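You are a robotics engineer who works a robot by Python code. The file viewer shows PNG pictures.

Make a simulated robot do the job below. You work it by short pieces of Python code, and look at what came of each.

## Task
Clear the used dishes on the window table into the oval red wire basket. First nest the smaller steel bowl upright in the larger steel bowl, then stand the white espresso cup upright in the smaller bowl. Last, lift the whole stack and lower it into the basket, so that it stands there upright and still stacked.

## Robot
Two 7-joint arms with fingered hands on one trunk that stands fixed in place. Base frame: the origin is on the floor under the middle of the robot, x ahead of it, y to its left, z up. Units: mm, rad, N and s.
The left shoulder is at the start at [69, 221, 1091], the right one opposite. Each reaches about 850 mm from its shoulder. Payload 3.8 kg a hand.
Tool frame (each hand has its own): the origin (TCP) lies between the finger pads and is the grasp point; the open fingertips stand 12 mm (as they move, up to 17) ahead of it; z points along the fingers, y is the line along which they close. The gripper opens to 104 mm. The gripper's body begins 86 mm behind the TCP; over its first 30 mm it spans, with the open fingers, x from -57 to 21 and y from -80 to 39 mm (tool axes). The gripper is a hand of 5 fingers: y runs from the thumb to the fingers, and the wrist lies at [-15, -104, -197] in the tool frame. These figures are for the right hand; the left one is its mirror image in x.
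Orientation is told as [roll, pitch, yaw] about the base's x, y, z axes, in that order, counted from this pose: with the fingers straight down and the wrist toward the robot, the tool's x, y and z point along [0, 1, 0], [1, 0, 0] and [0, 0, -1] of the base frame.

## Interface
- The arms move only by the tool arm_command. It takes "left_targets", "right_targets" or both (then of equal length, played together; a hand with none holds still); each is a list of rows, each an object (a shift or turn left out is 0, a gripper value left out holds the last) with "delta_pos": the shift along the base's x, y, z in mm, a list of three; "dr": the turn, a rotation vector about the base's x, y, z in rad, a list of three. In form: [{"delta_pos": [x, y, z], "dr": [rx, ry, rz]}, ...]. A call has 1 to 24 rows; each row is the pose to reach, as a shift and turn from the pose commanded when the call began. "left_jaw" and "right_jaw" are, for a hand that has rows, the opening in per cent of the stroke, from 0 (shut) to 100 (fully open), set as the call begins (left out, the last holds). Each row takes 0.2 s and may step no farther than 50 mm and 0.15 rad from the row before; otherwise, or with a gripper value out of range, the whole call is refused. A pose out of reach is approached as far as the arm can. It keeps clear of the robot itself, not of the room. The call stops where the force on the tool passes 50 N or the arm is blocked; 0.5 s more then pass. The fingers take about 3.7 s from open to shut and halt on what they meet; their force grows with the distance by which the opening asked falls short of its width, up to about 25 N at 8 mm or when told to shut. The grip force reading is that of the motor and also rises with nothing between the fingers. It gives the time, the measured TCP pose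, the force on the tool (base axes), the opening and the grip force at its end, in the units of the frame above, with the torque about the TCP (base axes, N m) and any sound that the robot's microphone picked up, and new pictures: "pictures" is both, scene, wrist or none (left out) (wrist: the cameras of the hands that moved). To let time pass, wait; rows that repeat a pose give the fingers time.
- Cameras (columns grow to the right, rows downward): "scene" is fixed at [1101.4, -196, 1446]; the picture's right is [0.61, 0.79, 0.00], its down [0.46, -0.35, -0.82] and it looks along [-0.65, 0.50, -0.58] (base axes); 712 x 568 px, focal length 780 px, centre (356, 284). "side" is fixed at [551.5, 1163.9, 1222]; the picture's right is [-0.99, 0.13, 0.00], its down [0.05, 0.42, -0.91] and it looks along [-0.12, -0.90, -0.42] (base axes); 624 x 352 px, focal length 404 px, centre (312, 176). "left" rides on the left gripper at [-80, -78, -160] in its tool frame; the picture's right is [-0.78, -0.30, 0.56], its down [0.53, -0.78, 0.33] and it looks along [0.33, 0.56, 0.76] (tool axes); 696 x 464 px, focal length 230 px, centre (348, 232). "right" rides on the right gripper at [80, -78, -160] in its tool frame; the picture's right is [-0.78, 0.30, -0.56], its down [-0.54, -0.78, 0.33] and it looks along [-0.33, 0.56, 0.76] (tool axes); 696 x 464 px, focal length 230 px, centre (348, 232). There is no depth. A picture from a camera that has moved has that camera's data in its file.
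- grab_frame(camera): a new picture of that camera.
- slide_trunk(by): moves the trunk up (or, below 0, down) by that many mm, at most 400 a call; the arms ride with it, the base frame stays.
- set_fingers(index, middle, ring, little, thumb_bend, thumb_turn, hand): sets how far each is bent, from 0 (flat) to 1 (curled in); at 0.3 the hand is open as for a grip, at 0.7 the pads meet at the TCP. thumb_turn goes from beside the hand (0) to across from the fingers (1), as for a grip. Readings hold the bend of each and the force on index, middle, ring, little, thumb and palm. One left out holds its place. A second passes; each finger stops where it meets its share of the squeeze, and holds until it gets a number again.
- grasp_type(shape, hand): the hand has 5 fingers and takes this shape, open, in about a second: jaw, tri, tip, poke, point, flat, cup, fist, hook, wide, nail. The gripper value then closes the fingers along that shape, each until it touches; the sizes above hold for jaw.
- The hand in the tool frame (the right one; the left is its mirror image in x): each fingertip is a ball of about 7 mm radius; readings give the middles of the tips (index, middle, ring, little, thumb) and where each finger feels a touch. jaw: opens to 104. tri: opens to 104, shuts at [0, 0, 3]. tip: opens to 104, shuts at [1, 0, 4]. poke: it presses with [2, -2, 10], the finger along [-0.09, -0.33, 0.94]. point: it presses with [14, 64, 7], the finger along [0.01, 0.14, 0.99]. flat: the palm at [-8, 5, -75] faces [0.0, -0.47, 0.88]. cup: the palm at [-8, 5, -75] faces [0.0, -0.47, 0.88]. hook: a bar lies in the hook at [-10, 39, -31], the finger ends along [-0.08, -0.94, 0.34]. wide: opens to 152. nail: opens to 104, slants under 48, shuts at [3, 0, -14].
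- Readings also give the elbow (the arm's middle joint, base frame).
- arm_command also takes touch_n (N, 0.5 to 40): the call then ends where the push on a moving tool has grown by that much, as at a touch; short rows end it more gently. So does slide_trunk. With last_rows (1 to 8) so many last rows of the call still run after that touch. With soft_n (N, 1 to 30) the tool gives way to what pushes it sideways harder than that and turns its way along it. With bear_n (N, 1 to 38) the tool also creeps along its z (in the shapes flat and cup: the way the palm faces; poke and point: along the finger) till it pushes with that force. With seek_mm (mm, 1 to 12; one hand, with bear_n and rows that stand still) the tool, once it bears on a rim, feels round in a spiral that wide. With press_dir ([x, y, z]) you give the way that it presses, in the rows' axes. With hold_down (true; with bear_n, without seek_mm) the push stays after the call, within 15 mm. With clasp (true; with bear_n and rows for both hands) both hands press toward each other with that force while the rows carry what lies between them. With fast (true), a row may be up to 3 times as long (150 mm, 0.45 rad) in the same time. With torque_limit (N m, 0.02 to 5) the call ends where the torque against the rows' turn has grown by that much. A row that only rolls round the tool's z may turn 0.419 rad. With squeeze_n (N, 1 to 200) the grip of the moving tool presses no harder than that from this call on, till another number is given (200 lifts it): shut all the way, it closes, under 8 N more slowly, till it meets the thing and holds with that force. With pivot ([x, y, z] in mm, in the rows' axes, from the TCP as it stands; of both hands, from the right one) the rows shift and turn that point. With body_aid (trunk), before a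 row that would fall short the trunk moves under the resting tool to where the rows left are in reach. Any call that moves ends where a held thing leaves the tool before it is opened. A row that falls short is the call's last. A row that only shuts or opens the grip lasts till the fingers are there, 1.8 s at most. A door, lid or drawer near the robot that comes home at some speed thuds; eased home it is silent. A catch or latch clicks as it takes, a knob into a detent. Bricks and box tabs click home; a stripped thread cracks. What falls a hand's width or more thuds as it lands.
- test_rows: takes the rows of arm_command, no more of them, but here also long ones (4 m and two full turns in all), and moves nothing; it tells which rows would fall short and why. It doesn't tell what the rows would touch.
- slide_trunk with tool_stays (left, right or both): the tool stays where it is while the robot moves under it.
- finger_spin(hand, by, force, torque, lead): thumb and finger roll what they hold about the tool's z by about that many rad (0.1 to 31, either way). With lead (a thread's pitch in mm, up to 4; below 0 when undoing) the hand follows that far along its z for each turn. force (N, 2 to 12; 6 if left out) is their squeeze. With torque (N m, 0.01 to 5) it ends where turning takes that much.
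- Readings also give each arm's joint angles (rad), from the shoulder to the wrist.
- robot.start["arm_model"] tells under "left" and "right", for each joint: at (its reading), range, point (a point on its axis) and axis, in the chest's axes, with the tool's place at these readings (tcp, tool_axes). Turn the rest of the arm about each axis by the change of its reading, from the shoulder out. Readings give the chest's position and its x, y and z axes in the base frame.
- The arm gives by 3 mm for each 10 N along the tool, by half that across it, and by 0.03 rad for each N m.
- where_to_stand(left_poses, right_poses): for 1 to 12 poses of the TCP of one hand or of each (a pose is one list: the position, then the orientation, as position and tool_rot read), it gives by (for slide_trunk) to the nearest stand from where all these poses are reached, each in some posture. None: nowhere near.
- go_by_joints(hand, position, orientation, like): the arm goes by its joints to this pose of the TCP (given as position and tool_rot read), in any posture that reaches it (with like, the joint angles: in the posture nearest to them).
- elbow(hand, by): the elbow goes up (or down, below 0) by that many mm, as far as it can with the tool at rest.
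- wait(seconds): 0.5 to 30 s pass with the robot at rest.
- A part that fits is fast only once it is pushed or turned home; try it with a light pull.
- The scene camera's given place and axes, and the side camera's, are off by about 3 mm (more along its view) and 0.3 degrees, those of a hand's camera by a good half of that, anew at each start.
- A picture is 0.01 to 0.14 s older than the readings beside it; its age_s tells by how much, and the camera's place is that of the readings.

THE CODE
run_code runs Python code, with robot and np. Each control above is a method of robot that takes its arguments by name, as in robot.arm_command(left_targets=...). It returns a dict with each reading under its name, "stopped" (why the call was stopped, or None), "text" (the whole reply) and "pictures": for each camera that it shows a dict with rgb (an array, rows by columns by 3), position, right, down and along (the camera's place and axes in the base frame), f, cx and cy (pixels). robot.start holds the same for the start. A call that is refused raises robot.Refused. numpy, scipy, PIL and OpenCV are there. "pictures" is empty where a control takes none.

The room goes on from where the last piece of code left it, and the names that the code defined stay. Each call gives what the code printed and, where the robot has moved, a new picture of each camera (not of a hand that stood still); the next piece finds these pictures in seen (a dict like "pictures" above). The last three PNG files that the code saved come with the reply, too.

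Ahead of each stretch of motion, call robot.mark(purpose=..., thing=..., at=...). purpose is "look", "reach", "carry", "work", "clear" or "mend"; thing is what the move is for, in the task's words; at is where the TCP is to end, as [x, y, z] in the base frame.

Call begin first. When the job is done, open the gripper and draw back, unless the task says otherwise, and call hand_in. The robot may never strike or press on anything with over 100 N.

Request:
begin()

```text
The code runs in /workdir/runs/start0.
t: 0.0
left_position: [404.5, 438.5, 1046.6]
left_tool_rot: [0.0, -0.001, 0.0]
left_contact_force: [-0.4, 0.1, 0.5]
left_torque: [0.01, 0.0, 0.03]
left_gripper_width: 103.5
left_finger_force: 0.0
left_shape: jaw
left_bend: [0.3, 0.3, 0.3, 0.3, 0.3, 0.97]
left_finger forces: [0.0, 0.0, 0.1, 0.0, 0.0, 0.0]
left_fingertips: [[-5.4, 58.7, 2.1], [11.4, 59.1, 3.0], [27.8, 60.5, -0.7], [43.4, 57.0, -18.7], [-0.4, -58.9, 1.7]]
left_joint angles: [0.258, 1.145, 0.759, 2.098, 1.319, -1.843, 0.222]
left_elbow: [95.6, 496.1, 992.0]
right_position: [597.4, 46.1, 1092.9]
right_tool_rot: [0.001, 0.0, 0.0]
right_contact_force: [-0.4, 0.2, 0.2]
right_torque: [0.01, 0.0, 0.0]
right_gripper_width: 103.7
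right_finger_force: 0.0
right_shape: jaw
right_bend: [0.3, 0.3, 0.3, 0.3, 0.3, 0.97]
right_finger forces: [0.0, 0.1, 0.0, 0.0, 0.0, 0.0]
right_fingertips: [[6.0, 58.4, 3.0], [-10.9, 59.4, 3.9], [-28.1, 58.7, 0.2], [-42.7, 57.8, -20.0], [-0.7, -59.4, 2.3]]
right_joint angles: [2.046, 0.173, -1.328, 1.29, -1.976, 1.625, -2.08]
right_elbow: [350.3, -245.1, 1170.4]
trunk travel left (down, up): [-175.0, 282.0]
chest position: [29.9, 0.6, 1098.5]
chest axes: [[0.9784, 0.0002, -0.2066], [-0.0002, 1.0, -0.0001], [0.2066, 0.0002, 0.9784]]
at 0 s; pictures: scene, right, left, side
```

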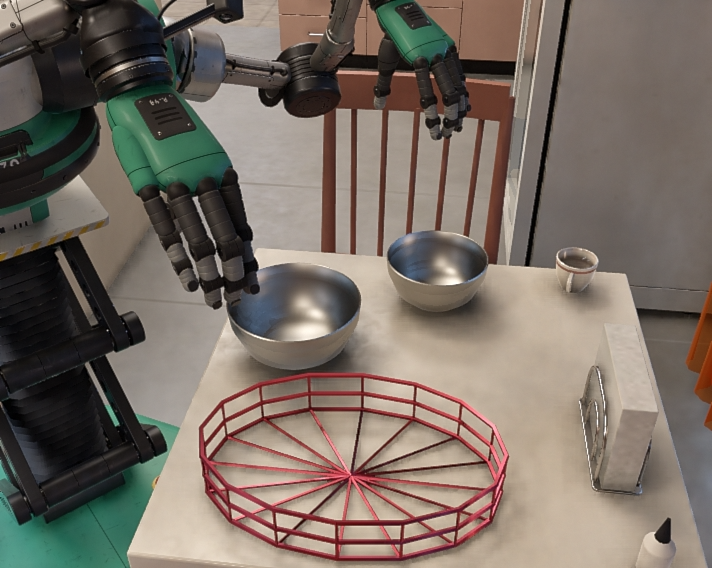

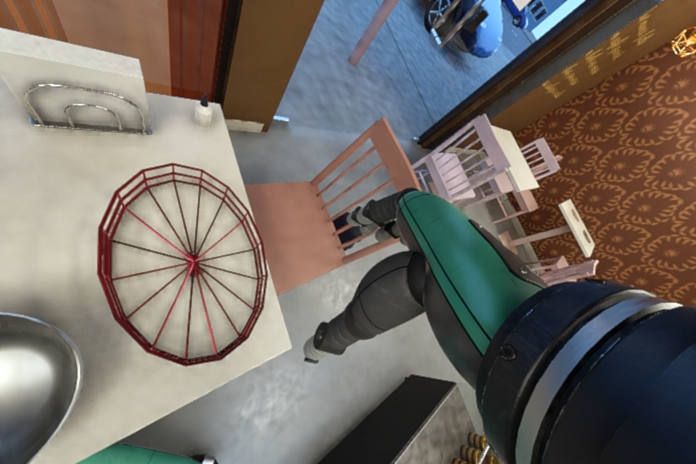

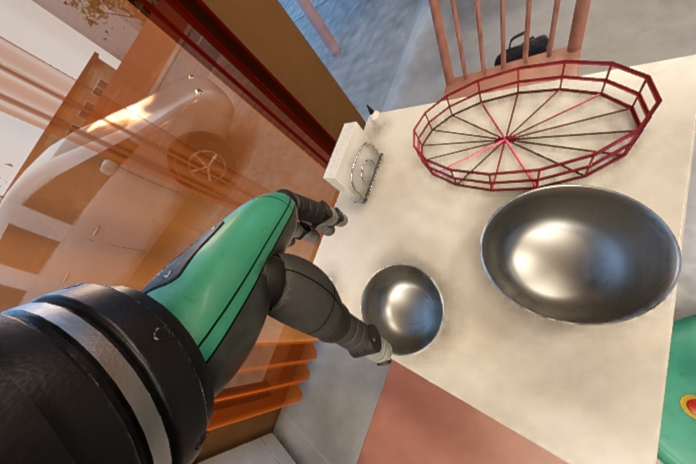

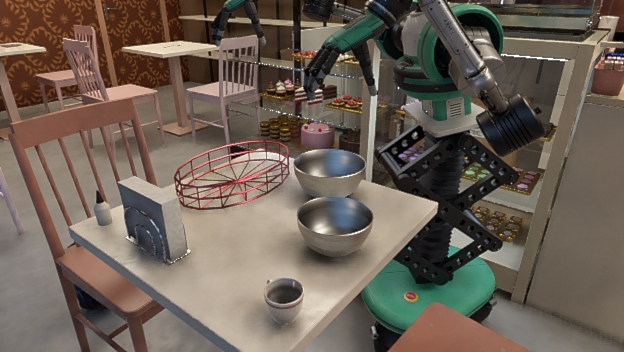

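```python
from PIL import Image, ImageDraw
import cv2, json
S=robot.start
print(S.keys())
P0=S['pictures']
for k,p in P0.items():
    print(k,{a:(np.round(b,4).tolist() if a!='rgb' else b.shape) for a,b in p.items() if not isinstance(b,str)})
print(json.dumps(S['arm_model']))
def crop(p,box,s,name):
    im=Image.fromarray(p['rgb']).crop(box)
    im=im.resize((im.width*s,im.height*s),Image.BICUBIC); im.save(name)
crop(P0['scene'],(210,210,620,390),3,'a.png')
crop(P0['side'],(160,130,400,340),5,'b.png')
crop(P0['left'],(340,40,696,380),3,'c.png')
```

```text
dict_keys(['stopped', 'text', 't', 'left_position', 'left_tool_rot', 'left_contact_force', 'left_torque', 'left_gripper_width', 'left_finger_force', 'left_shape', 'left_bend', 'left_finger forces', 'left_fingertips', 'left_joint angles', 'left_elbow', 'right_position', 'right_tool_rot', 'right_contact_force', 'right_torque', 'right_gripper_width', 'right_finger_force', 'right_shape', 'right_bend', 'right_finger forces', 'right_fingertips', 'right_joint angles', 'right_elbow', 'trunk travel left (down, up)', 'chest position', 'chest axes', 'pictures', 'arm_model'])
scene {'position': [1101.4, -196.0, 1446.0], 'right': [0.6129, 0.7902, 0.0], 'down': [0.4563, -0.3539, -0.8164], 'along': [-0.6451, 0.5004, -0.5775], 'f': 780.3, 'cx': 356.0, 'cy': 284.0, 'age_s': 0.095, 'rgb': (568, 712, 3)}
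right {'position': [520.5, 125.0, 1254.1], 'right': [0.2977, -0.7755, 0.5567], 'down': [-0.776, -0.5363, -0.3321], 'along': [0.5561, -0.3331, -0.7615], 'f': 229.9, 'cx': 348.0, 'cy': 232.0, 'age_s': 0.107, 'rgb': (464, 696, 3)}
left {'position': [326.5, 357.7, 1207.0], 'right': [-0.2962, -0.7765, -0.5563], 'down': [-0.777, 0.5345, -0.3324], 'along': [0.5554, 0.3338, -0.7616], 'f': 229.9, 'cx': 348.0, 'cy': 232.0, 'age_s': 0.118, 'rgb': (464, 696, 3)}
side {'position': [551.5, 1163.9, 1222.0], 'right': [-0.9919, 0.1274, 0.0], 'down': [0.0537, 0.4182, -0.9068], 'along': [-0.1155, -0.8994, -0.4216], 'f': 403.7, 'cx': 312.0, 'cy': 176.0, 'age_s': 0.092, 'rgb': (352, 624, 3)}
{"left": {"at": [0.25848, 1.14546, 0.75922, 2.09719, 1.32017, -1.84307, 0.22183], "range": [[-1.15192, 2.96706], [-0.40143, 2.56563], [-2.56563, 2.56563], [0.03491, 2.51327], [-2.86234, 2.86234], [-2.00713, 2.00713], [-3.00197, 3.00197]], "point": [[39.6, 151.9, 0.2], [39.6, 221.0, 0.2], [48.9, 300.8, -34.7], [86.5, 495.4, -92.8], [140.7, 500.6, 1.6], [233.2, 453.3, 199.0], [274.6, 453.3, 162.9]], "axis": [[0.0, -1.0, -0.0001], [0.9667, 0.0, 0.2559], [-0.1056, -0.9109, 0.3988], [0.8346, -0.2993, -0.4626], [-0.4145, 0.212, -0.885], [-0.1446, -0.9755, -0.166], [-0.7539, -0.0001, 0.657]], "slides": [false, false, false, false, false, false, false], "tcp": [376.1, 438.4, 27.6], "tool_axes": [[0.0, 1.0, 0.0001], [0.9784, 0.0, 0.2067], [0.2067, 0.0001, -0.9784]]}, "right": {"at": [2.04605, 0.17261, -1.32889, 1.2905, -1.97606, 1.62473, -2.08113], "range": [[-1.15192, 2.96706], [-0.40143, 2.56563], [-2.56563, 2.56563], [0.03491, 2.51327], [-2.86234, 2.86234], [-2.00713, 2.00713], [-3.00197, 3.00197]], "point": [[39.7, -152.2, 0.2], [39.7, -221.2, 0.2], [116.4, -236.3, 39.7], [296.6, -243.1, 140.4], [350.5, -164.4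, 193.2], [412.8, 30.0, 283.0], [454.3, 30.0, 246.9]], "axis": [[0.0, -1.0, -0.0001], [0.4578, 0.0001, -0.8891], [0.8758, -0.1719, 0.451], [-0.4811, -0.236, 0.8443], [0.2795, 0.8715, 0.4029], [-0.5739, 0.4881, -0.6576], [0.7536, 0.0003, -0.6574]], "slides": [false, false, false, false, false, false, false], "tcp": [555.7, 45.0, 111.6], "tool_axes": [[-0.0006, 1.0, -0.0001], [0.9785, 0.0006, 0.2062], [0.2062, 0.0, -0.9785]]}}
at 0 s; pictures: a.png, b.png, c.png
```

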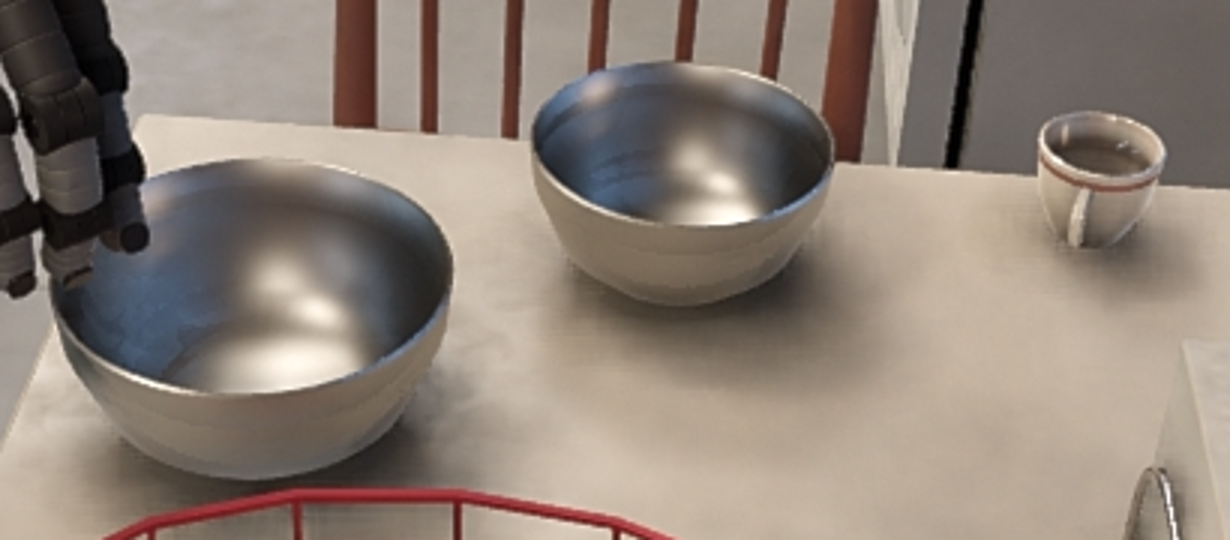

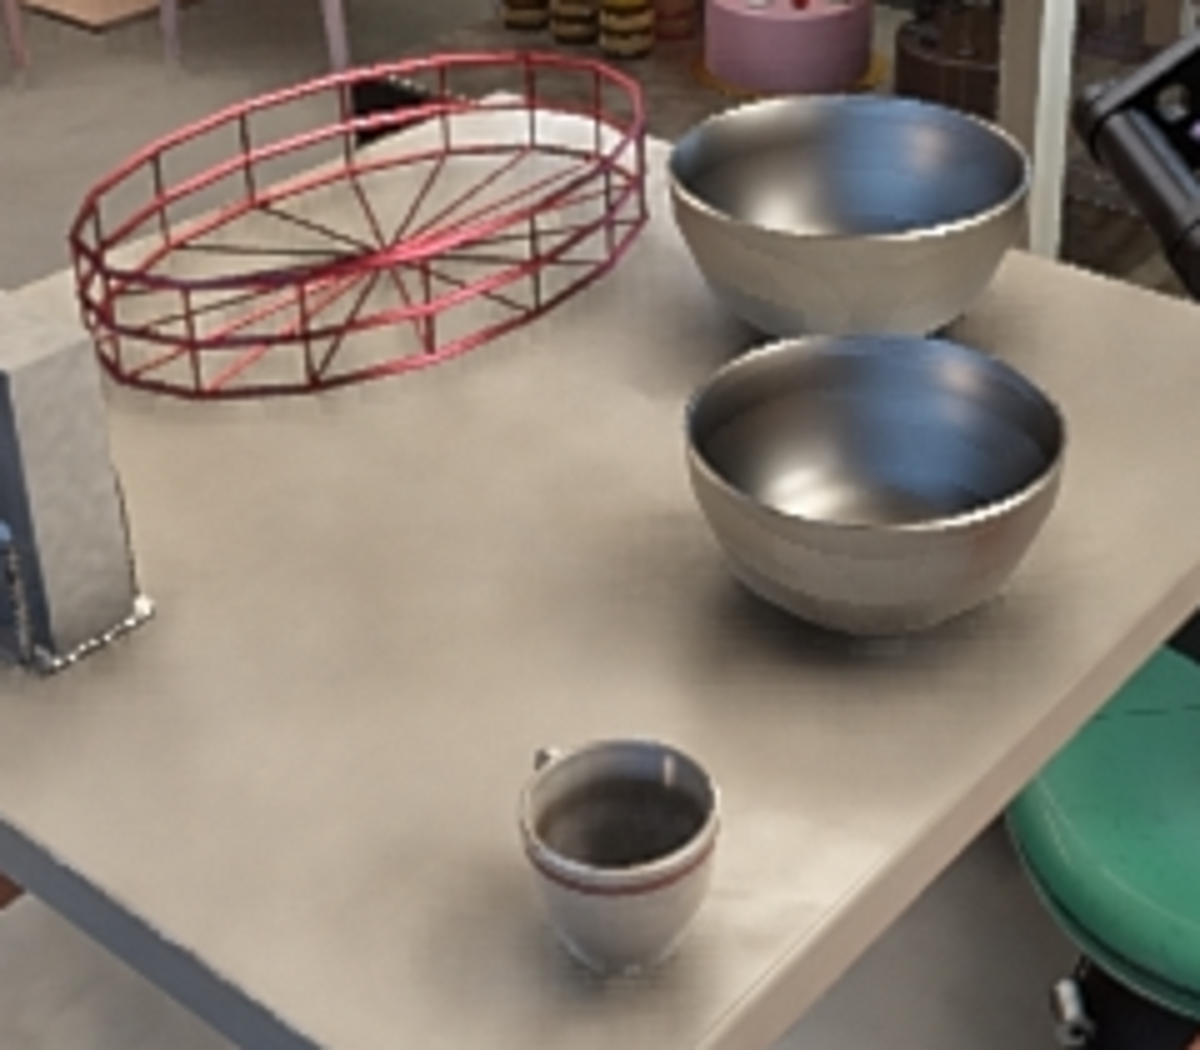

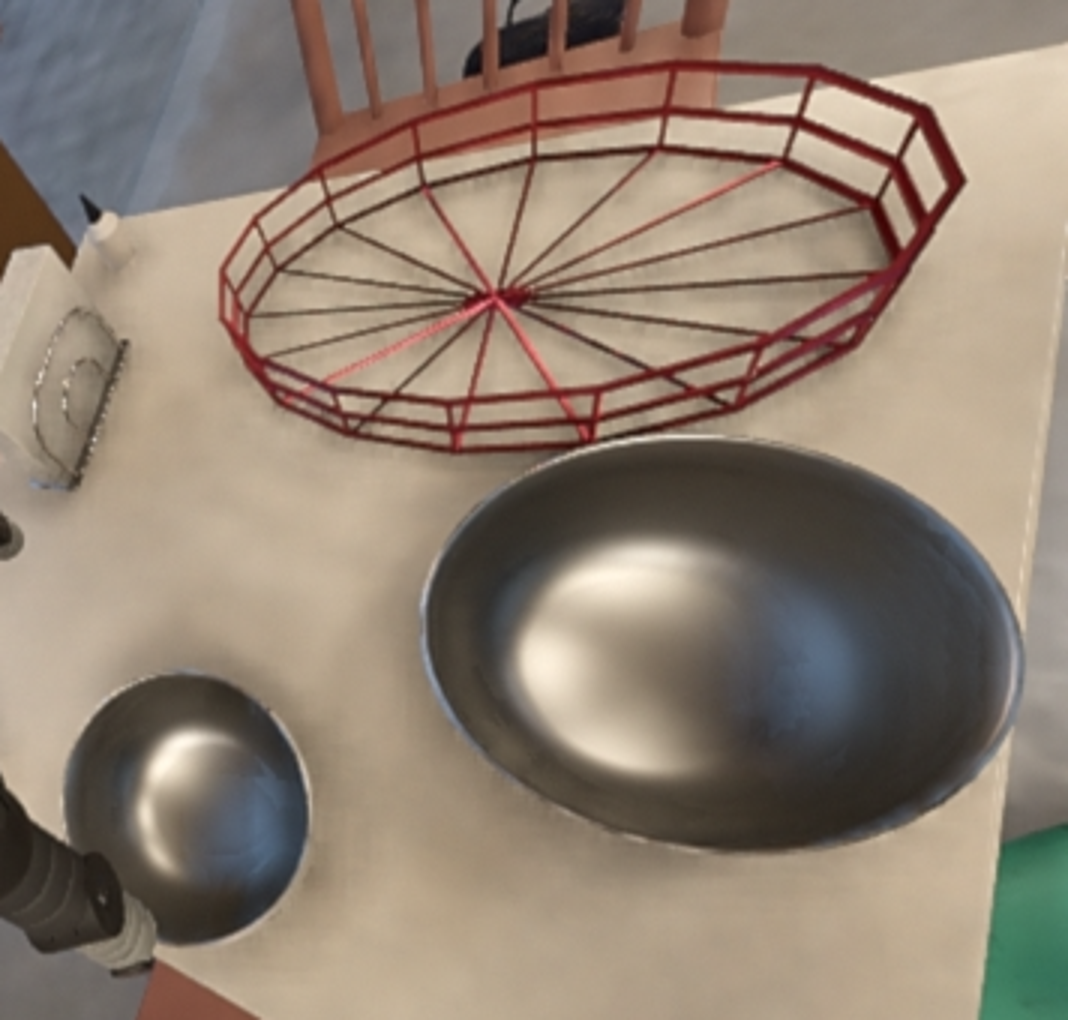

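```python
from scipy.optimize import least_squares
from scipy.spatial.transform import Rotation as Rot
def ray(p,u,v):
    d=np.array(p['along'])+np.array(p['right'])*(u-p['cx'])/p['f']+np.array(p['down'])*(v-p['cy'])/p['f']
    return np.array(p['position'],float),d/np.linalg.norm(d)
def proj(p,X):
    D=np.array(X,float)-np.array(p['position'])
    z=D@np.array(p['along'])
    return np.stack([p['cx']+p['f']*(D@np.array(p['right']))/z,p['cy']+p['f']*(D@np.array(p['down']))/z],-1)
def onz(p,u,v,z):
    o,d=ray(p,u,v); return o+d*(z-o[2])/d[2]
def tri(obs):
    A=np.zeros((3,3));b=np.zeros(3)
    for p,u,v in obs:
        o,d=ray(p,u,v);M=np.eye(3)-np.outer(d,d);A+=M;b+=M@o
    X=np.linalg.solve(A,b)
    return X,[np.round(proj(p,X)-[u,v],1).tolist() for p,u,v in obs]
sc,sd,L,R=P0['scene'],P0['side'],P0['left'],P0['right']
print('basket hub',tri([(sc,351,476.5),(sd,160+380/5,130+260/5),(L,340+495/3,40+298/3),(R,194,263)]))
print('corner near right',tri([(sc,128,554),(R,291,347.5),(sd,160+505/5,130+92/5)]))
print('corner near left',tri([(sc,258,248.5),(sd,438,203)]))
def A_(pts): return [(210+x/3,210+y/3) for x,y in pts]
def B_(pts): return [(160+x/5,130+y/5) for x,y in pts]
def C_(pts): return [(340+x/3,40+y/3) for x,y in pts]
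def fitc(obs,x0):
    def res(x):
        r=[]
        th=np.linspace(0,2*np.pi,1441)
        C=np.stack([x[0]+x[3]*np.cos(th),x[1]+x[3]*np.sin(th),x[2]+0*th],1)
        for p,pts in obs:
            q=proj(p,C).astype(np.float32)
            for u,v in pts:
                r.append(cv2.pointPolygonTest(q.reshape(-1,1,2),(float(u),float(v)),True))
        return np.array(r)
    s=least_squares(res,x0,diff_step=1e-3)
    return s.x,np.round(s.fun,1)
big=fitc([(sc,A_([(270,158),(453,268),(240,394),(100,360),(400,350),(380,182),(50,290)])),(sd,B_([(668,168),(850,94),(1032,165),(860,238),(740,220),(980,212)])),(L,C_([(421,620),(690,434),(1025,660),(760,852),(520,783),(900,490),(940,800),(500,495)]))],[420,250,820,90])
small=fitc([(sc,A_([(531,140),(680,61),(835,150),(700,226),(590,202),(790,205)])),(sd,B_([(686,425),(870,335),(1067,430),(880,528),(760,502),(1010,495)])),(L,C_([(63,800),(180,670),(313,810),(190,946),(270,712),(275,905),(100,705)]))],[470,450,820,70])
cup=fitc([(sc,A_([(1038,143),(1100,111),(1166,152),(1105,183)])),(sd,B_([(521,812),(625,739),(720,802),(620,876)]))],[620,620,800,30])
print(big,small,cup,sep='\n')
crop(sc,(545,235,610,305),14,'a.png')
crop(sd,(255,268,315,333),14,'b.png')
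crop(R,(0,140,310,464),3,'c.png')
```

```text
basket hub (array([627.07344287, 171.02454773, 752.01158523]), [[4.4, 0.5], [0.9, -0.4], [0.5, -0.1], [1.1, 1.0]])
corner near right (array([561.73117138, -73.56465881, 749.02670213]), [[3.1, -1.5], [1.2, 2.1], [-0.7, 0.5]])
corner near left (array([137.18460778, 345.01464783, 746.12228584]), [[-0.3, -0.6], [-0.3, 0.4]])
(array([390.85463371, 253.96561414, 828.82685792,  88.5204393 ]), array([ 0.2,  1.4,  0.3, -1.2,  1.1,  1.2, -2.4, -0.2, -1.1, -1.2,  0.4,
        0.8,  1.4, -2.6, -0.4,  0.5, -0.1, -1.3,  1.2,  1.1,  0.5]))
(array([419.67882753, 487.44546516, 819.29105965,  73.28167342]), array([-2.5,  0.5,  1.5, -0.6, -0.9,  0.8, -0.2,  0.2, -1.1, -0.7, -0. ,
        0.6, -1.2, -0.4,  0.8, -0.5,  1.4,  1.9, -1.1]))
(array([530.6757512 , 669.88119999, 797.21016029, -31.41040938]), array([-0.6, -1.2,  0.5, -0.2, -0.2,  0.5,  1. , -0.3]))
at 0 s; pictures: a.png, b.png, c.png
```

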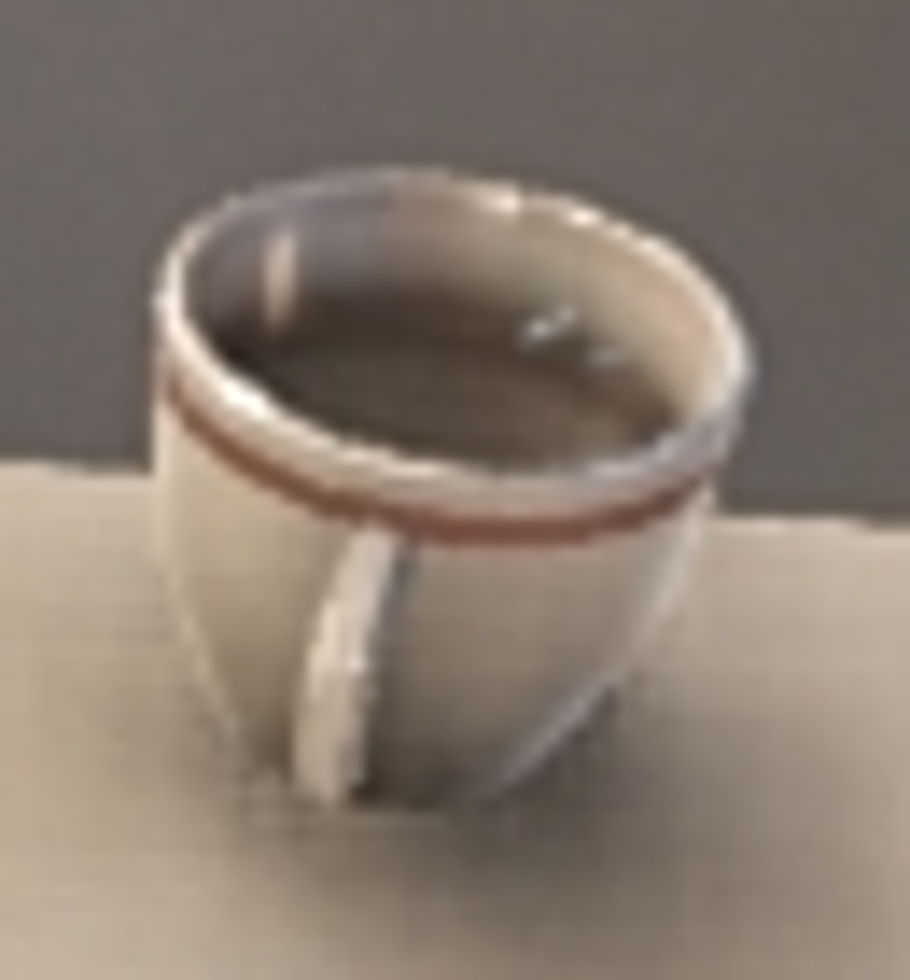

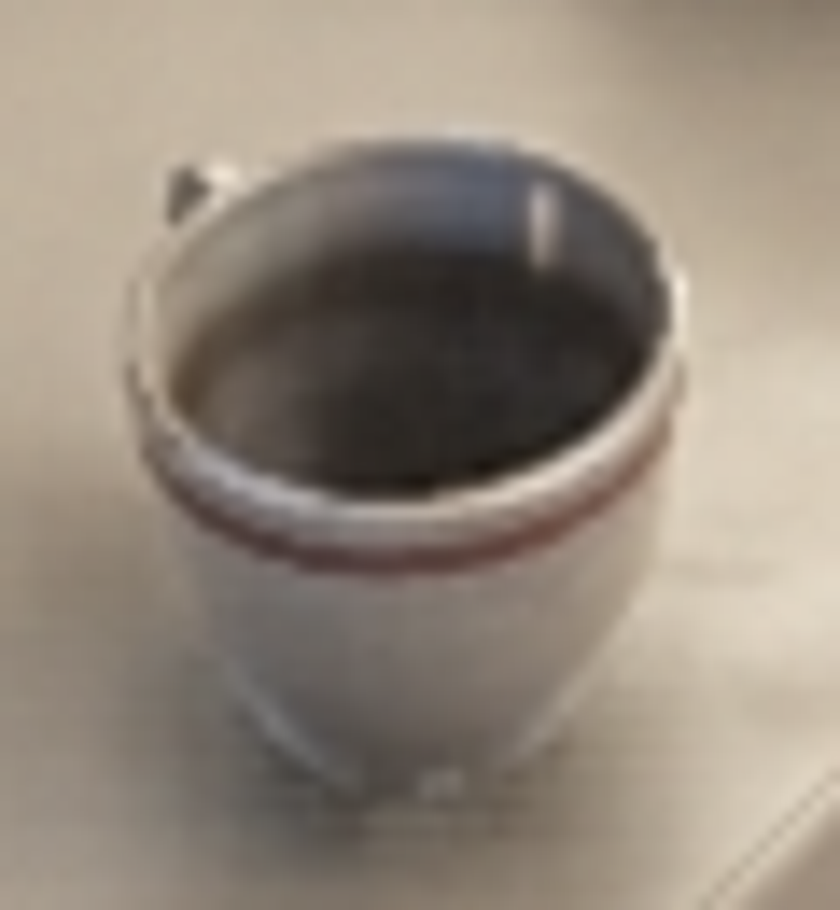

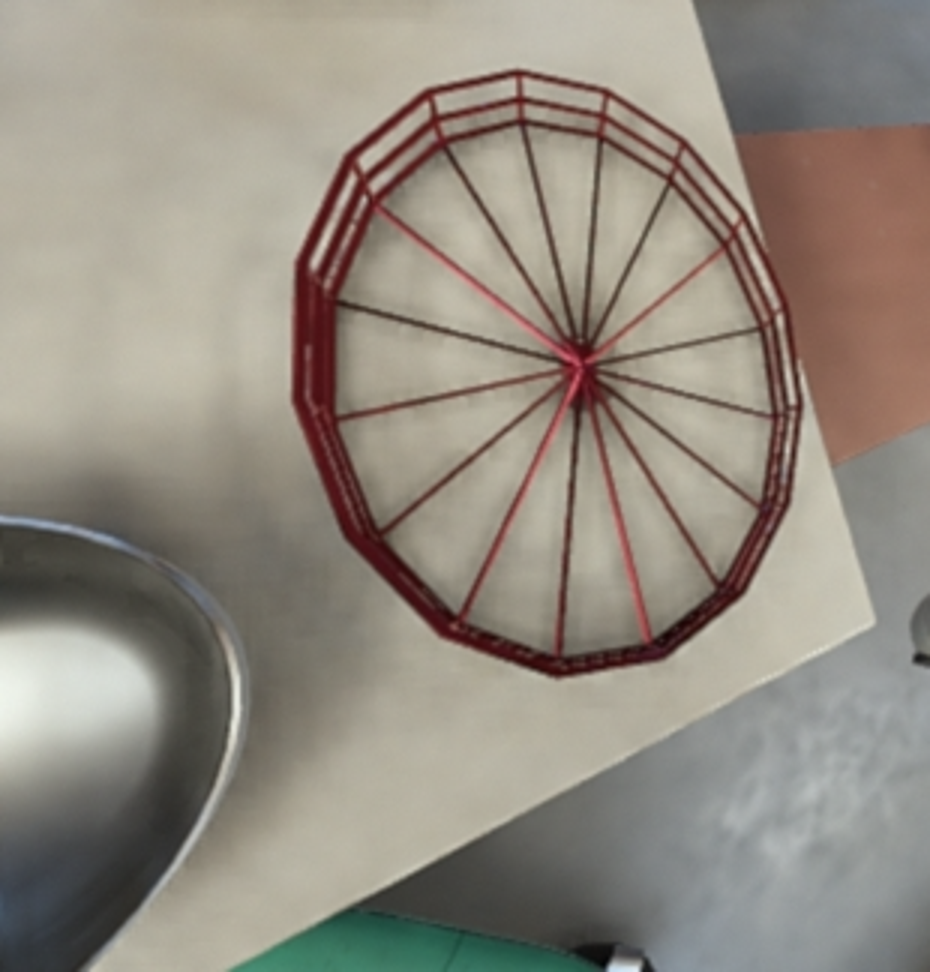

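```python
def adj(p,e):
    q=dict(p);Rm=Rot.from_rotvec(e[3:6]).as_matrix()
    q['position']=np.array(p['position'])+e[:3]
    for k in('right','down','along'): q[k]=Rm@np.array(p[k])
    return q
def D_(pts): return [(x/3,140+y/3) for x,y in pts]
ptobs=[{'scene':(351,476.5),'side':(236,182),'left':(505,139.3),'right':(193.7,262.3)},
{'scene':(128,554),'right':(291.7,347.5),'side':(261,148.4)},
{'scene':(258,248.5),'side':(438,203)}]
cobs=[{'scene':A_([(270,158),(453,268),(240,394),(100,360),(400,350),(380,182),(50,290)]),'side':B_([(668,168),(850,94),(1032,165),(860,238),(740,220),(980,212)]),'left':C_([(421,620),(690,434),(1025,660),(760,852),(520,783),(900,490),(940,800),(500,495)]),'right':D_([(10,516),(150,553),(247,700),(200,835),(225,615)])},
{'scene':A_([(531,140),(680,61),(835,150),(700,226),(590,202),(790,205)]),'side':B_([(686,425),(870,335),(1067,430),(880,528),(760,502),(1010,495)]),'left':C_([(63,800),(180,670),(313,810),(190,946),(270,712),(275,905),(100,705)])},
{'scene':[(545+x/14,235+y/14) for x,y in[(158,290),(400,170),(750,370),(520,485),(620,220),(270,425)]],'side':[(255+x/14,268+y/14) for x,y in[(125,335),(430,132),(688,300),(400,515),(230,195),(600,445)]]}]
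cams=['scene','side','left','right']
def circ_res(p,c,pts):
    r=[]
    for u,v in pts:
        X=onz(p,u,v,c[2]);d=X[:2]-c[:2];n=np.linalg.norm(d)
        Xu=onz(p,u+.1,v,c[2]);Xv=onz(p,u,v+.1,c[2])
        g=np.hypot(np.linalg.norm(Xu[:2]-c[:2])-n,np.linalg.norm(Xv[:2]-c[:2])-n)*10
        r.append((n-c[3])/g)
    return r
def res(x):
    r=[];C={}
    for i,k in enumerate(cams):
        e=x[6*i:6*i+6]*np.array([1,1,1,1e-3,1e-3,1e-3]);C[k]=adj(P0[k],e);s=1 if i<2 else .6
        r+=list(e[:3]/(3*s))+list(e[3:]/(0.0052*s))
    for j,o in enumerate(ptobs):
        X=x[24+3*j:27+3*j]
        for k,uv in o.items(): r+=list((proj(C[k],X)-uv)/.7)
    r.append((x[29]-x[32])/.5)
    for j,o in enumerate(cobs):
        c=x[33+4*j:37+4*j]
        for k,pts in o.items(): r+=list(np.array(circ_res(C[k],c,pts))/.6)
    return np.array(r)
x0=np.r_[np.zeros(24),627,171,752,561,-73,749,137,345,746,391,254,829,88,420,487,819,73,531,670,797,31]
s=least_squares(res,x0);x=s.x
np.set_printoptions(suppress=True,precision=2,linewidth=160)
print(x[:24].reshape(4,6));print(x[24:33].reshape(3,3));print(x[33:].reshape(3,4));print(np.sqrt(np.mean(s.fun**2)))
print(np.sqrt(np.diag(np.linalg.inv(s.jac.T@s.jac)))[24:])
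E={k:x[6*i:6*i+6]*np.array([1,1,1,1e-3,1e-3,1e-3]) for i,k in enumerate(cams)}
C0={k:adj(P0[k],E[k]) for k in cams}
BIG,SMALL,CUP=x[33:].reshape(3,4)
crop(sc,(180,350,530,568),4,'a.png')
crop(sc,(215,250,375,380),8,'b.png')
crop(sd,(285,140,380,265),9,'c.png')
```

```text
[[ 2.87  0.8   0.15  3.14 -0.86 -2.27]
 [ 0.62 -1.53 -1.15  2.16 -4.41 -1.2 ]
 [ 0.8   0.68 -0.44  1.15 -0.45  0.92]
 [-2.05 -0.41  0.8  -0.58  1.95  0.54]]
[[627.04 173.29 751.06]
 [562.32 -72.25 745.85]
 [141.57 350.9  745.81]]
[[392.52 256.63 828.92  89.02]
 [421.6  491.04 819.06  73.68]
 [533.86 675.3  800.05  30.69]]
0.7062657671497695
[1.64 1.61 2.26 1.84 1.84 2.42 2.45 2.04 2.43 1.47 1.41 1.94 0.34 1.48 1.59 1.9  0.34 1.58 1.96 1.98 0.34]
at 0 s; pictures: a.png, b.png, c.png
```

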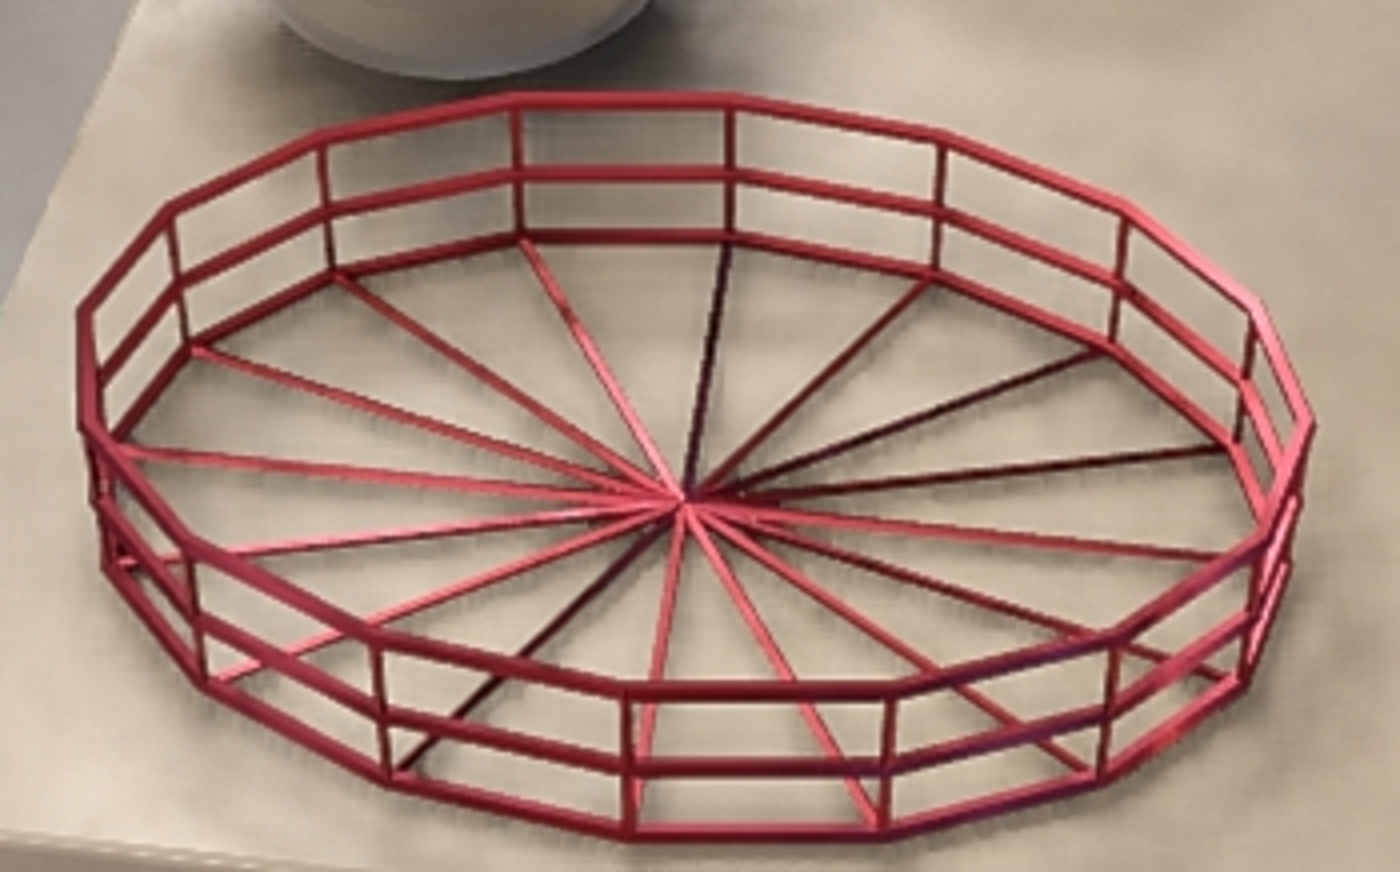

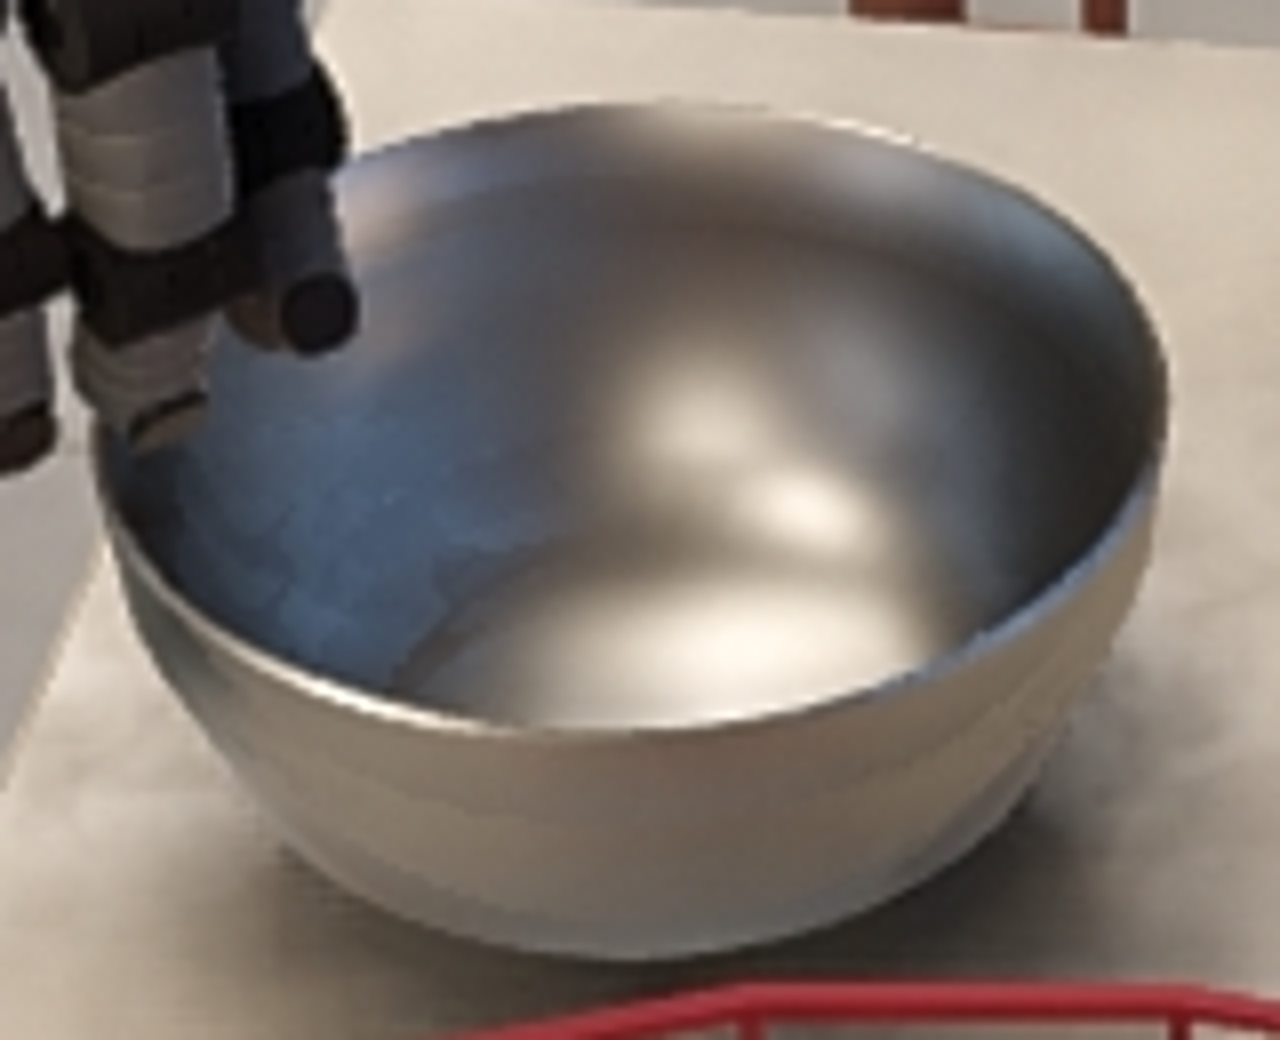

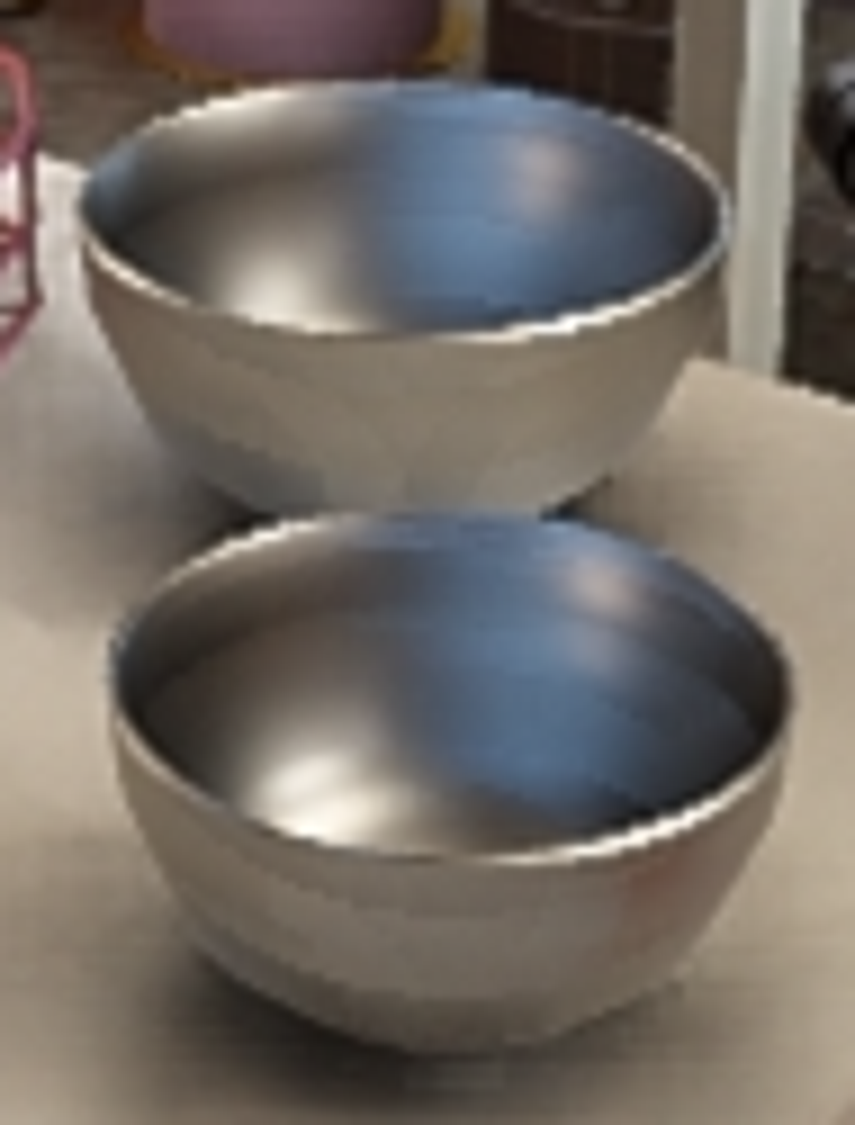

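```python
sc,sd,L,R=C0['scene'],C0['side'],C0['left'],C0['right']
def prof(c,obs,zs):
    out=[]
    for z in zs:
        out.append(min(np.linalg.norm(onz(p,u,v,z)[:2]-c[:2]) for p,pts in obs for u,v in pts))
    return np.array(out)
zs=np.arange(746,830,6.)
print(zs)
print(prof(BIG,[(sc,[(215+a/8,250+b/8) for a,b in[(125,570),(160,640),(220,740),(280,830),(360,890),(480,942),(630,962),(780,938),(900,888),(1030,790),(1080,700),(1120,630),(1152,545)]])],zs))
print(prof(BIG,[(sd,[(285+a/9,140+b/9) for a,b in[(88,300),(120,370),(160,440),(200,480),(245,512),(570,505),(620,465),(665,400),(715,310)]])],zs))
print(prof(SMALL,[(sd,[(285+a/9,140+b/9) for a,b in[(118,780),(150,850),(190,925),(260,990),(350,1035),(450,1055),(560,1035),(690,960),(740,880),(780,800)]])],zs))
print(prof(SMALL,[(sc,A_([(537,190),(555,232),(575,265),(620,293),(685,307),(750,293),(795,255),(820,212)]))],zs))
print(prof(CUP,[(sd,[(255+a/14,268+b/14) for a,b in[(135,430),(165,540),(200,640),(260,740),(330,800),(410,815),(500,790),(570,700),(640,590),(670,470)]])],zs))
print(prof(CUP,[(sc,[(545+a/14,235+b/14) for a,b in[(152,450),(165,570),(200,690),(250,770),(400,812),(490,798),(590,715),(670,610),(715,500)]])],zs))
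print('handle',tri([(sc,545+330/14,235+640/14),(sd,255+190/14,268+180/14)]))
top=[(515,100),(730,101),(940,136),(1124,208),(1255,305),(1308,420),(1265,540),(1117,636),(890,690),(625,690),(372,637),(187,545),(87,428),(84,312),(168,212),(320,137)]
bot=[(521,237),(728,237),(933,272),(1110,345),(1235,445),(1285,562),(1243,682),(1102,778),(885,833),(630,833),(390,778),(207,685),(108,567),(110,450),(188,348),(334,273)]
Bt=np.array([onz(sc,180+a/4,350+b/4,749) for a,b in bot]);print(Bt.mean(0));print(np.linalg.norm(Bt-Bt.mean(0),axis=1));print(np.degrees(np.arctan2(*(Bt-Bt.mean(0))[:,1::-1].T)))
for z in (785,790,795,800,805):
    Tt=np.array([onz(sc,180+a/4,350+b/4,z) for a,b in top]);print(z,Tt.mean(0),np.linalg.norm(Tt-Tt.mean(0),axis=1)[[1,5]])
print('napkin top',tri([(sc,606,324),(sd,178,197)]),tri([(sc,657,411),(sd,118,181)]))
print('table',[onz(sc,u,v,746) for u,v in[(128,554),(258,248.5),(626,273)]],onz(sd,69,227,746))
print('chair top',tri([(sc,517,80),(L,300,463)]))
```

```text
[746. 752. 758. 764. 770. 776. 782. 788. 794. 800. 806. 812. 818. 824.]
[48.32 54.95 61.32 67.48 72.12 74.46 76.13 78.47 81.41 82.71 84.37 86.46 87.66 89.54]
[ 51.3   58.14  63.8   68.94  73.13  75.35  77.89  80.81  84.83  86.6   87.53  90.35  94.9  100.95]
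[39.55 46.74 52.99 58.64 62.16 65.73 66.88 69.22 72.42 73.38 75.54 78.79 83.02 88.08]
[40.2  47.27 54.16 60.01 62.17 64.62 68.03 70.31 71.36 73.36 76.32 80.13 84.69 89.87]
[16.83 18.74 22.24 25.24 27.08 28.1  28.93 30.23 30.9  32.97 36.2  40.3  45.05 50.26]
[15.09 19.92 23.28 24.95 27.3  28.67 29.24 30.97 33.98 39.08 45.59 52.99 60.95 69.28]
handle (array([555.69, 633.32, 787.57]), [[0.7, 0.5], [0.6, -0.4]])
[624.91 174.14 749.  ]
[120.51 109.54 121.05 143.23 162.82 170.48 163.56 143.59 120.86 109.97 120.43 143.6  163.7  169.43 162.66 143.56]
[ 167.79  135.24  102.67   78.07   60.2    45.25   30.04   12.18  -12.31  -45.08  -77.74 -101.91 -119.9  -134.78 -149.85 -168.07]
785 [608.79 186.08 785.  ] [113.3  176.47]
790 [612.54 183.2  790.  ] [112.44 175.13]
795 [616.28 180.31 795.  ] [111.59 173.8 ]
800 [620.03 177.43 800.  ] [110.73 172.46]
805 [623.78 174.55 805.  ] [109.87 171.13]
napkin top (array([712.51, 487.17, 875.51]), [[-0.5, -0.2], [-0.4, 0.1]]) (array([838.44, 406.87, 878.16]), [[0.5, 0.2], [0.3, -0.1]])
table [array([562.76, -72.07, 746.  ]), array([142.4, 350.5, 746. ]), array([561.45, 775.19, 746.  ])] [985.87 344.94 746.  ]
chair top (array([306.81, 686.82, 969.49]), [[-31.7, 23.4], [-48.2, -8.5]])
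at 0 s; pictures: none, as the robot has not moved
```

```python
for z in (800,850,900,950):
    a=onz(sc,325,70,z);b=onz(sc,517,81,z);print(z,a,b,np.linalg.norm(a-b))
print('other chair top',tri([(sd,11,124),(R,384,118)]))
print('seat corner',tri([(sd,432,303),(L,391,361)]), onz(sd,432,303,450))
R0=np.array([[0,1,0],[1,0,0],[0,0,-1.]]).T
def RM(rpy): return Rot.from_euler('xyz',rpy)
cur={h:(np.array(S[h+'_position']),RM(S[h+'_tool_rot'])) for h in('left','right')}
def rows_from(h,poses):
    p0,r0=cur[h]
    return [{'delta_pos':(np.array(p)-p0).tolist(),'dr':(r*r0.inv()).as_rotvec().tolist()} for p,r in poses]
g=np.array([SMALL[0]+71.5,SMALL[1]-3,806]);rg=RM([0,.17,0])
print(robot.test_rows(left_targets=rows_from('left',[(g+[8,0,50],rg),(g,rg),(g+[0,0,115],rg),([BIG[0]+65,BIG[1]-3,921],rg),([BIG[0]+65,BIG[1]-3,820],rg),([BIG[0]+65,BIG[1]-3,890],rg),([CUP[0],CUP[1],860],RM([0,0,.49])),([CUP[0],CUP[1],788],RM([0,0,.49])),([CUP[0],CUP[1],910],RM([0,0,.49])),([BIG[0],BIG[1],910],RM([0,0,0])),([BIG[0],BIG[1],795],RM([0,0,0]))]))['text'])
```

```text
800 [-349.33  847.75  800.  ] [ -25.74 1153.19  800.  ] 444.9764559971718
850 [-236.85  767.04  850.  ] [  61.7  1048.85  850.  ] 410.5432913844275
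900 [-124.36  686.34  900.  ] [149.15 944.51 900.  ] 376.1101267716832
950 [-11.88 605.63 950.  ] [236.59 840.16 950.  ] 341.67696215893903
other chair top (array([1244.53,  -13.99,  878.97]), [[0.1, 0.1], [0.1, -0.1]])
seat corner (array([313.41, 615.68, 699.71]), [[-28.0, -2.3], [0.0, 27.8]]) [127.5  372.21 450.  ]
left hand would fall short: row 10, 11 (row 10: joint 4 at its end (1 is at the shoulder); short by 43.0 mm and 0.052 rad; the last pose is in reach with the trunk moved by 50.0 mm; with body_aid the robot looks for a place from which the rows are in reach)
left fingertips at the last pose, as now bent (base frame): [[450.0, 251.0, 793.0], [451.0, 268.0, 792.0], [452.0, 285.0, 796.0], [449.0, 300.0, 815.0], [333.0, 257.0, 795.0]]
at 0 s; pictures: scene, side
```

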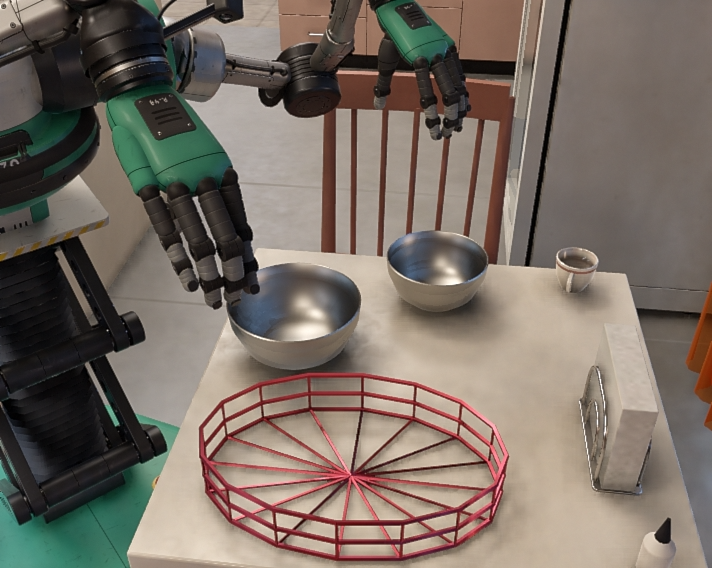

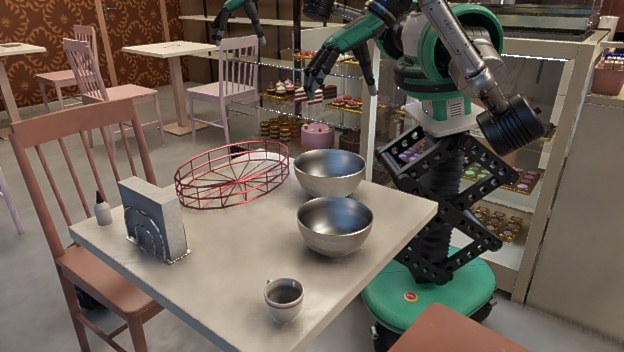

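```python
for yw in (-.5,-.8,-1.1):
    print(yw,robot.test_rows(left_targets=rows_from('left',[([CUP[0],CUP[1],788],RM([0,0,.4])),([CUP[0],CUP[1],900],RM([0,0,.4])),([BIG[0],BIG[1],900],RM([0,0,yw])),([BIG[0],BIG[1],795],RM([0,0,yw]))]))['text'].split('\n')[0])
def clasp_pose(h,c,z,az,al,be,r,tip):
    a=az if h=='left' else az-np.pi
    n=np.array([np.cos(a),np.sin(a),0]);ax=np.array([np.cos(az),np.sin(az),0])
    Rr=Rot.from_rotvec(-be*ax)*RM([0,al,a])
    t=np.array(tip,float)*([-1,1,1] if h=='left' else [1,1,1])
    return np.array([c[0],c[1],z])+n*r-Rr.as_matrix()@R0@t,Rr
BK=np.array([626.,173.5])
for az1,az2 in ((100,80),(90,90),(70,70)):
  for al in (45,65):
    for be in (15,35):
        T={h:rows_from(h,[clasp_pose(h,c,z,np.radians(az),np.radians(al),np.radians(be),r,[-5,108,-24]) for c,z,az,r in[(BIG,900,az1,115),(BIG,803,az1,91),(BIG,900,az1,91),(BK,900,az2,91),(BK,808,az2,91)]]) for h in('left','right')}
        t=robot.test_rows(left_targets=T['left'],right_targets=T['right'])['text']
        print(az1,az2,al,be,[l for l in t.split('\n') if 'fingertips' not in l])
```

```text
-0.5 every row is in reach
-0.8 every row is in reach
-1.1 every row is in reach
100 80 45 15 ['left hand would fall short: row 2, 3 (row 2: joint 4 at its end (1 is at the shoulder); short by 25.0 mm and 0.0 rad; another posture of the arm reaches the last pose; with body_aid the robot looks for a place from which the rows are in reach)']
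100 80 45 35 ['left hand would fall short: row 1, 2, 3, 4 (row 1: joint 4 at its end (1 is at the shoulder); short by 72.0 mm and 0.628 rad; another posture of the arm reaches the last pose; with body_aid the robot looks for a place from which the rows are in reach)']
100 80 65 15 ['every row is in reach']
100 80 65 35 ['left hand would fall short: row 1, 2, 3, 4 (row 1: joint 4 at its end (1 is at the shoulder); short by 16.0 mm and 0.14 rad; another posture of the arm reaches the last pose; with body_aid the robot looks for a place from which the rows are in reach)']
90 90 45 15 ['every row is in reach']
90 90 45 35 ['left hand would fall short: row 1, 2, 3, 4 (row 1: joint 4 at its end (1 is at the shoulder); short by 48.0 mm and 0.384 rad; another posture of the arm reaches the last pose; with body_aid the robot looks for a place from which the rows are in reach)']
90 90 65 15 ['every row is in reach']
90 90 65 35 ['every row is in reach']
70 70 45 15 ['every row is in reach']
70 70 45 35 ['left hand would fall short: row 3 (row 3: joint 4 at its end (1 is at the shoulder); short by 94.0 mm and 0.0 rad; another posture of the arm reaches the last pose; with body_aid the robot looks for a place from which the rows are in reach)', 'right hand would fall short: row 2, 3 (row 2: joint 2 at its end (1 is at the shoulder); short by 91.0 mm and 0.0 rad; another posture of the arm reaches the last pose; with body_aid the robot looks for a place from which the rows are in reach)']
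70 70 65 15 ['every row is in reach']
70 70 65 35 ['right hand would fall short: row 1, 2, 3 (row 1: the arm would meet the other arm; short by 11.0 mm and 0.052 rad; another posture of the arm reaches the last pose; with body_aid the robot looks for a place from which the rows are in reach)']
at 0 s; pictures: scene, side
```

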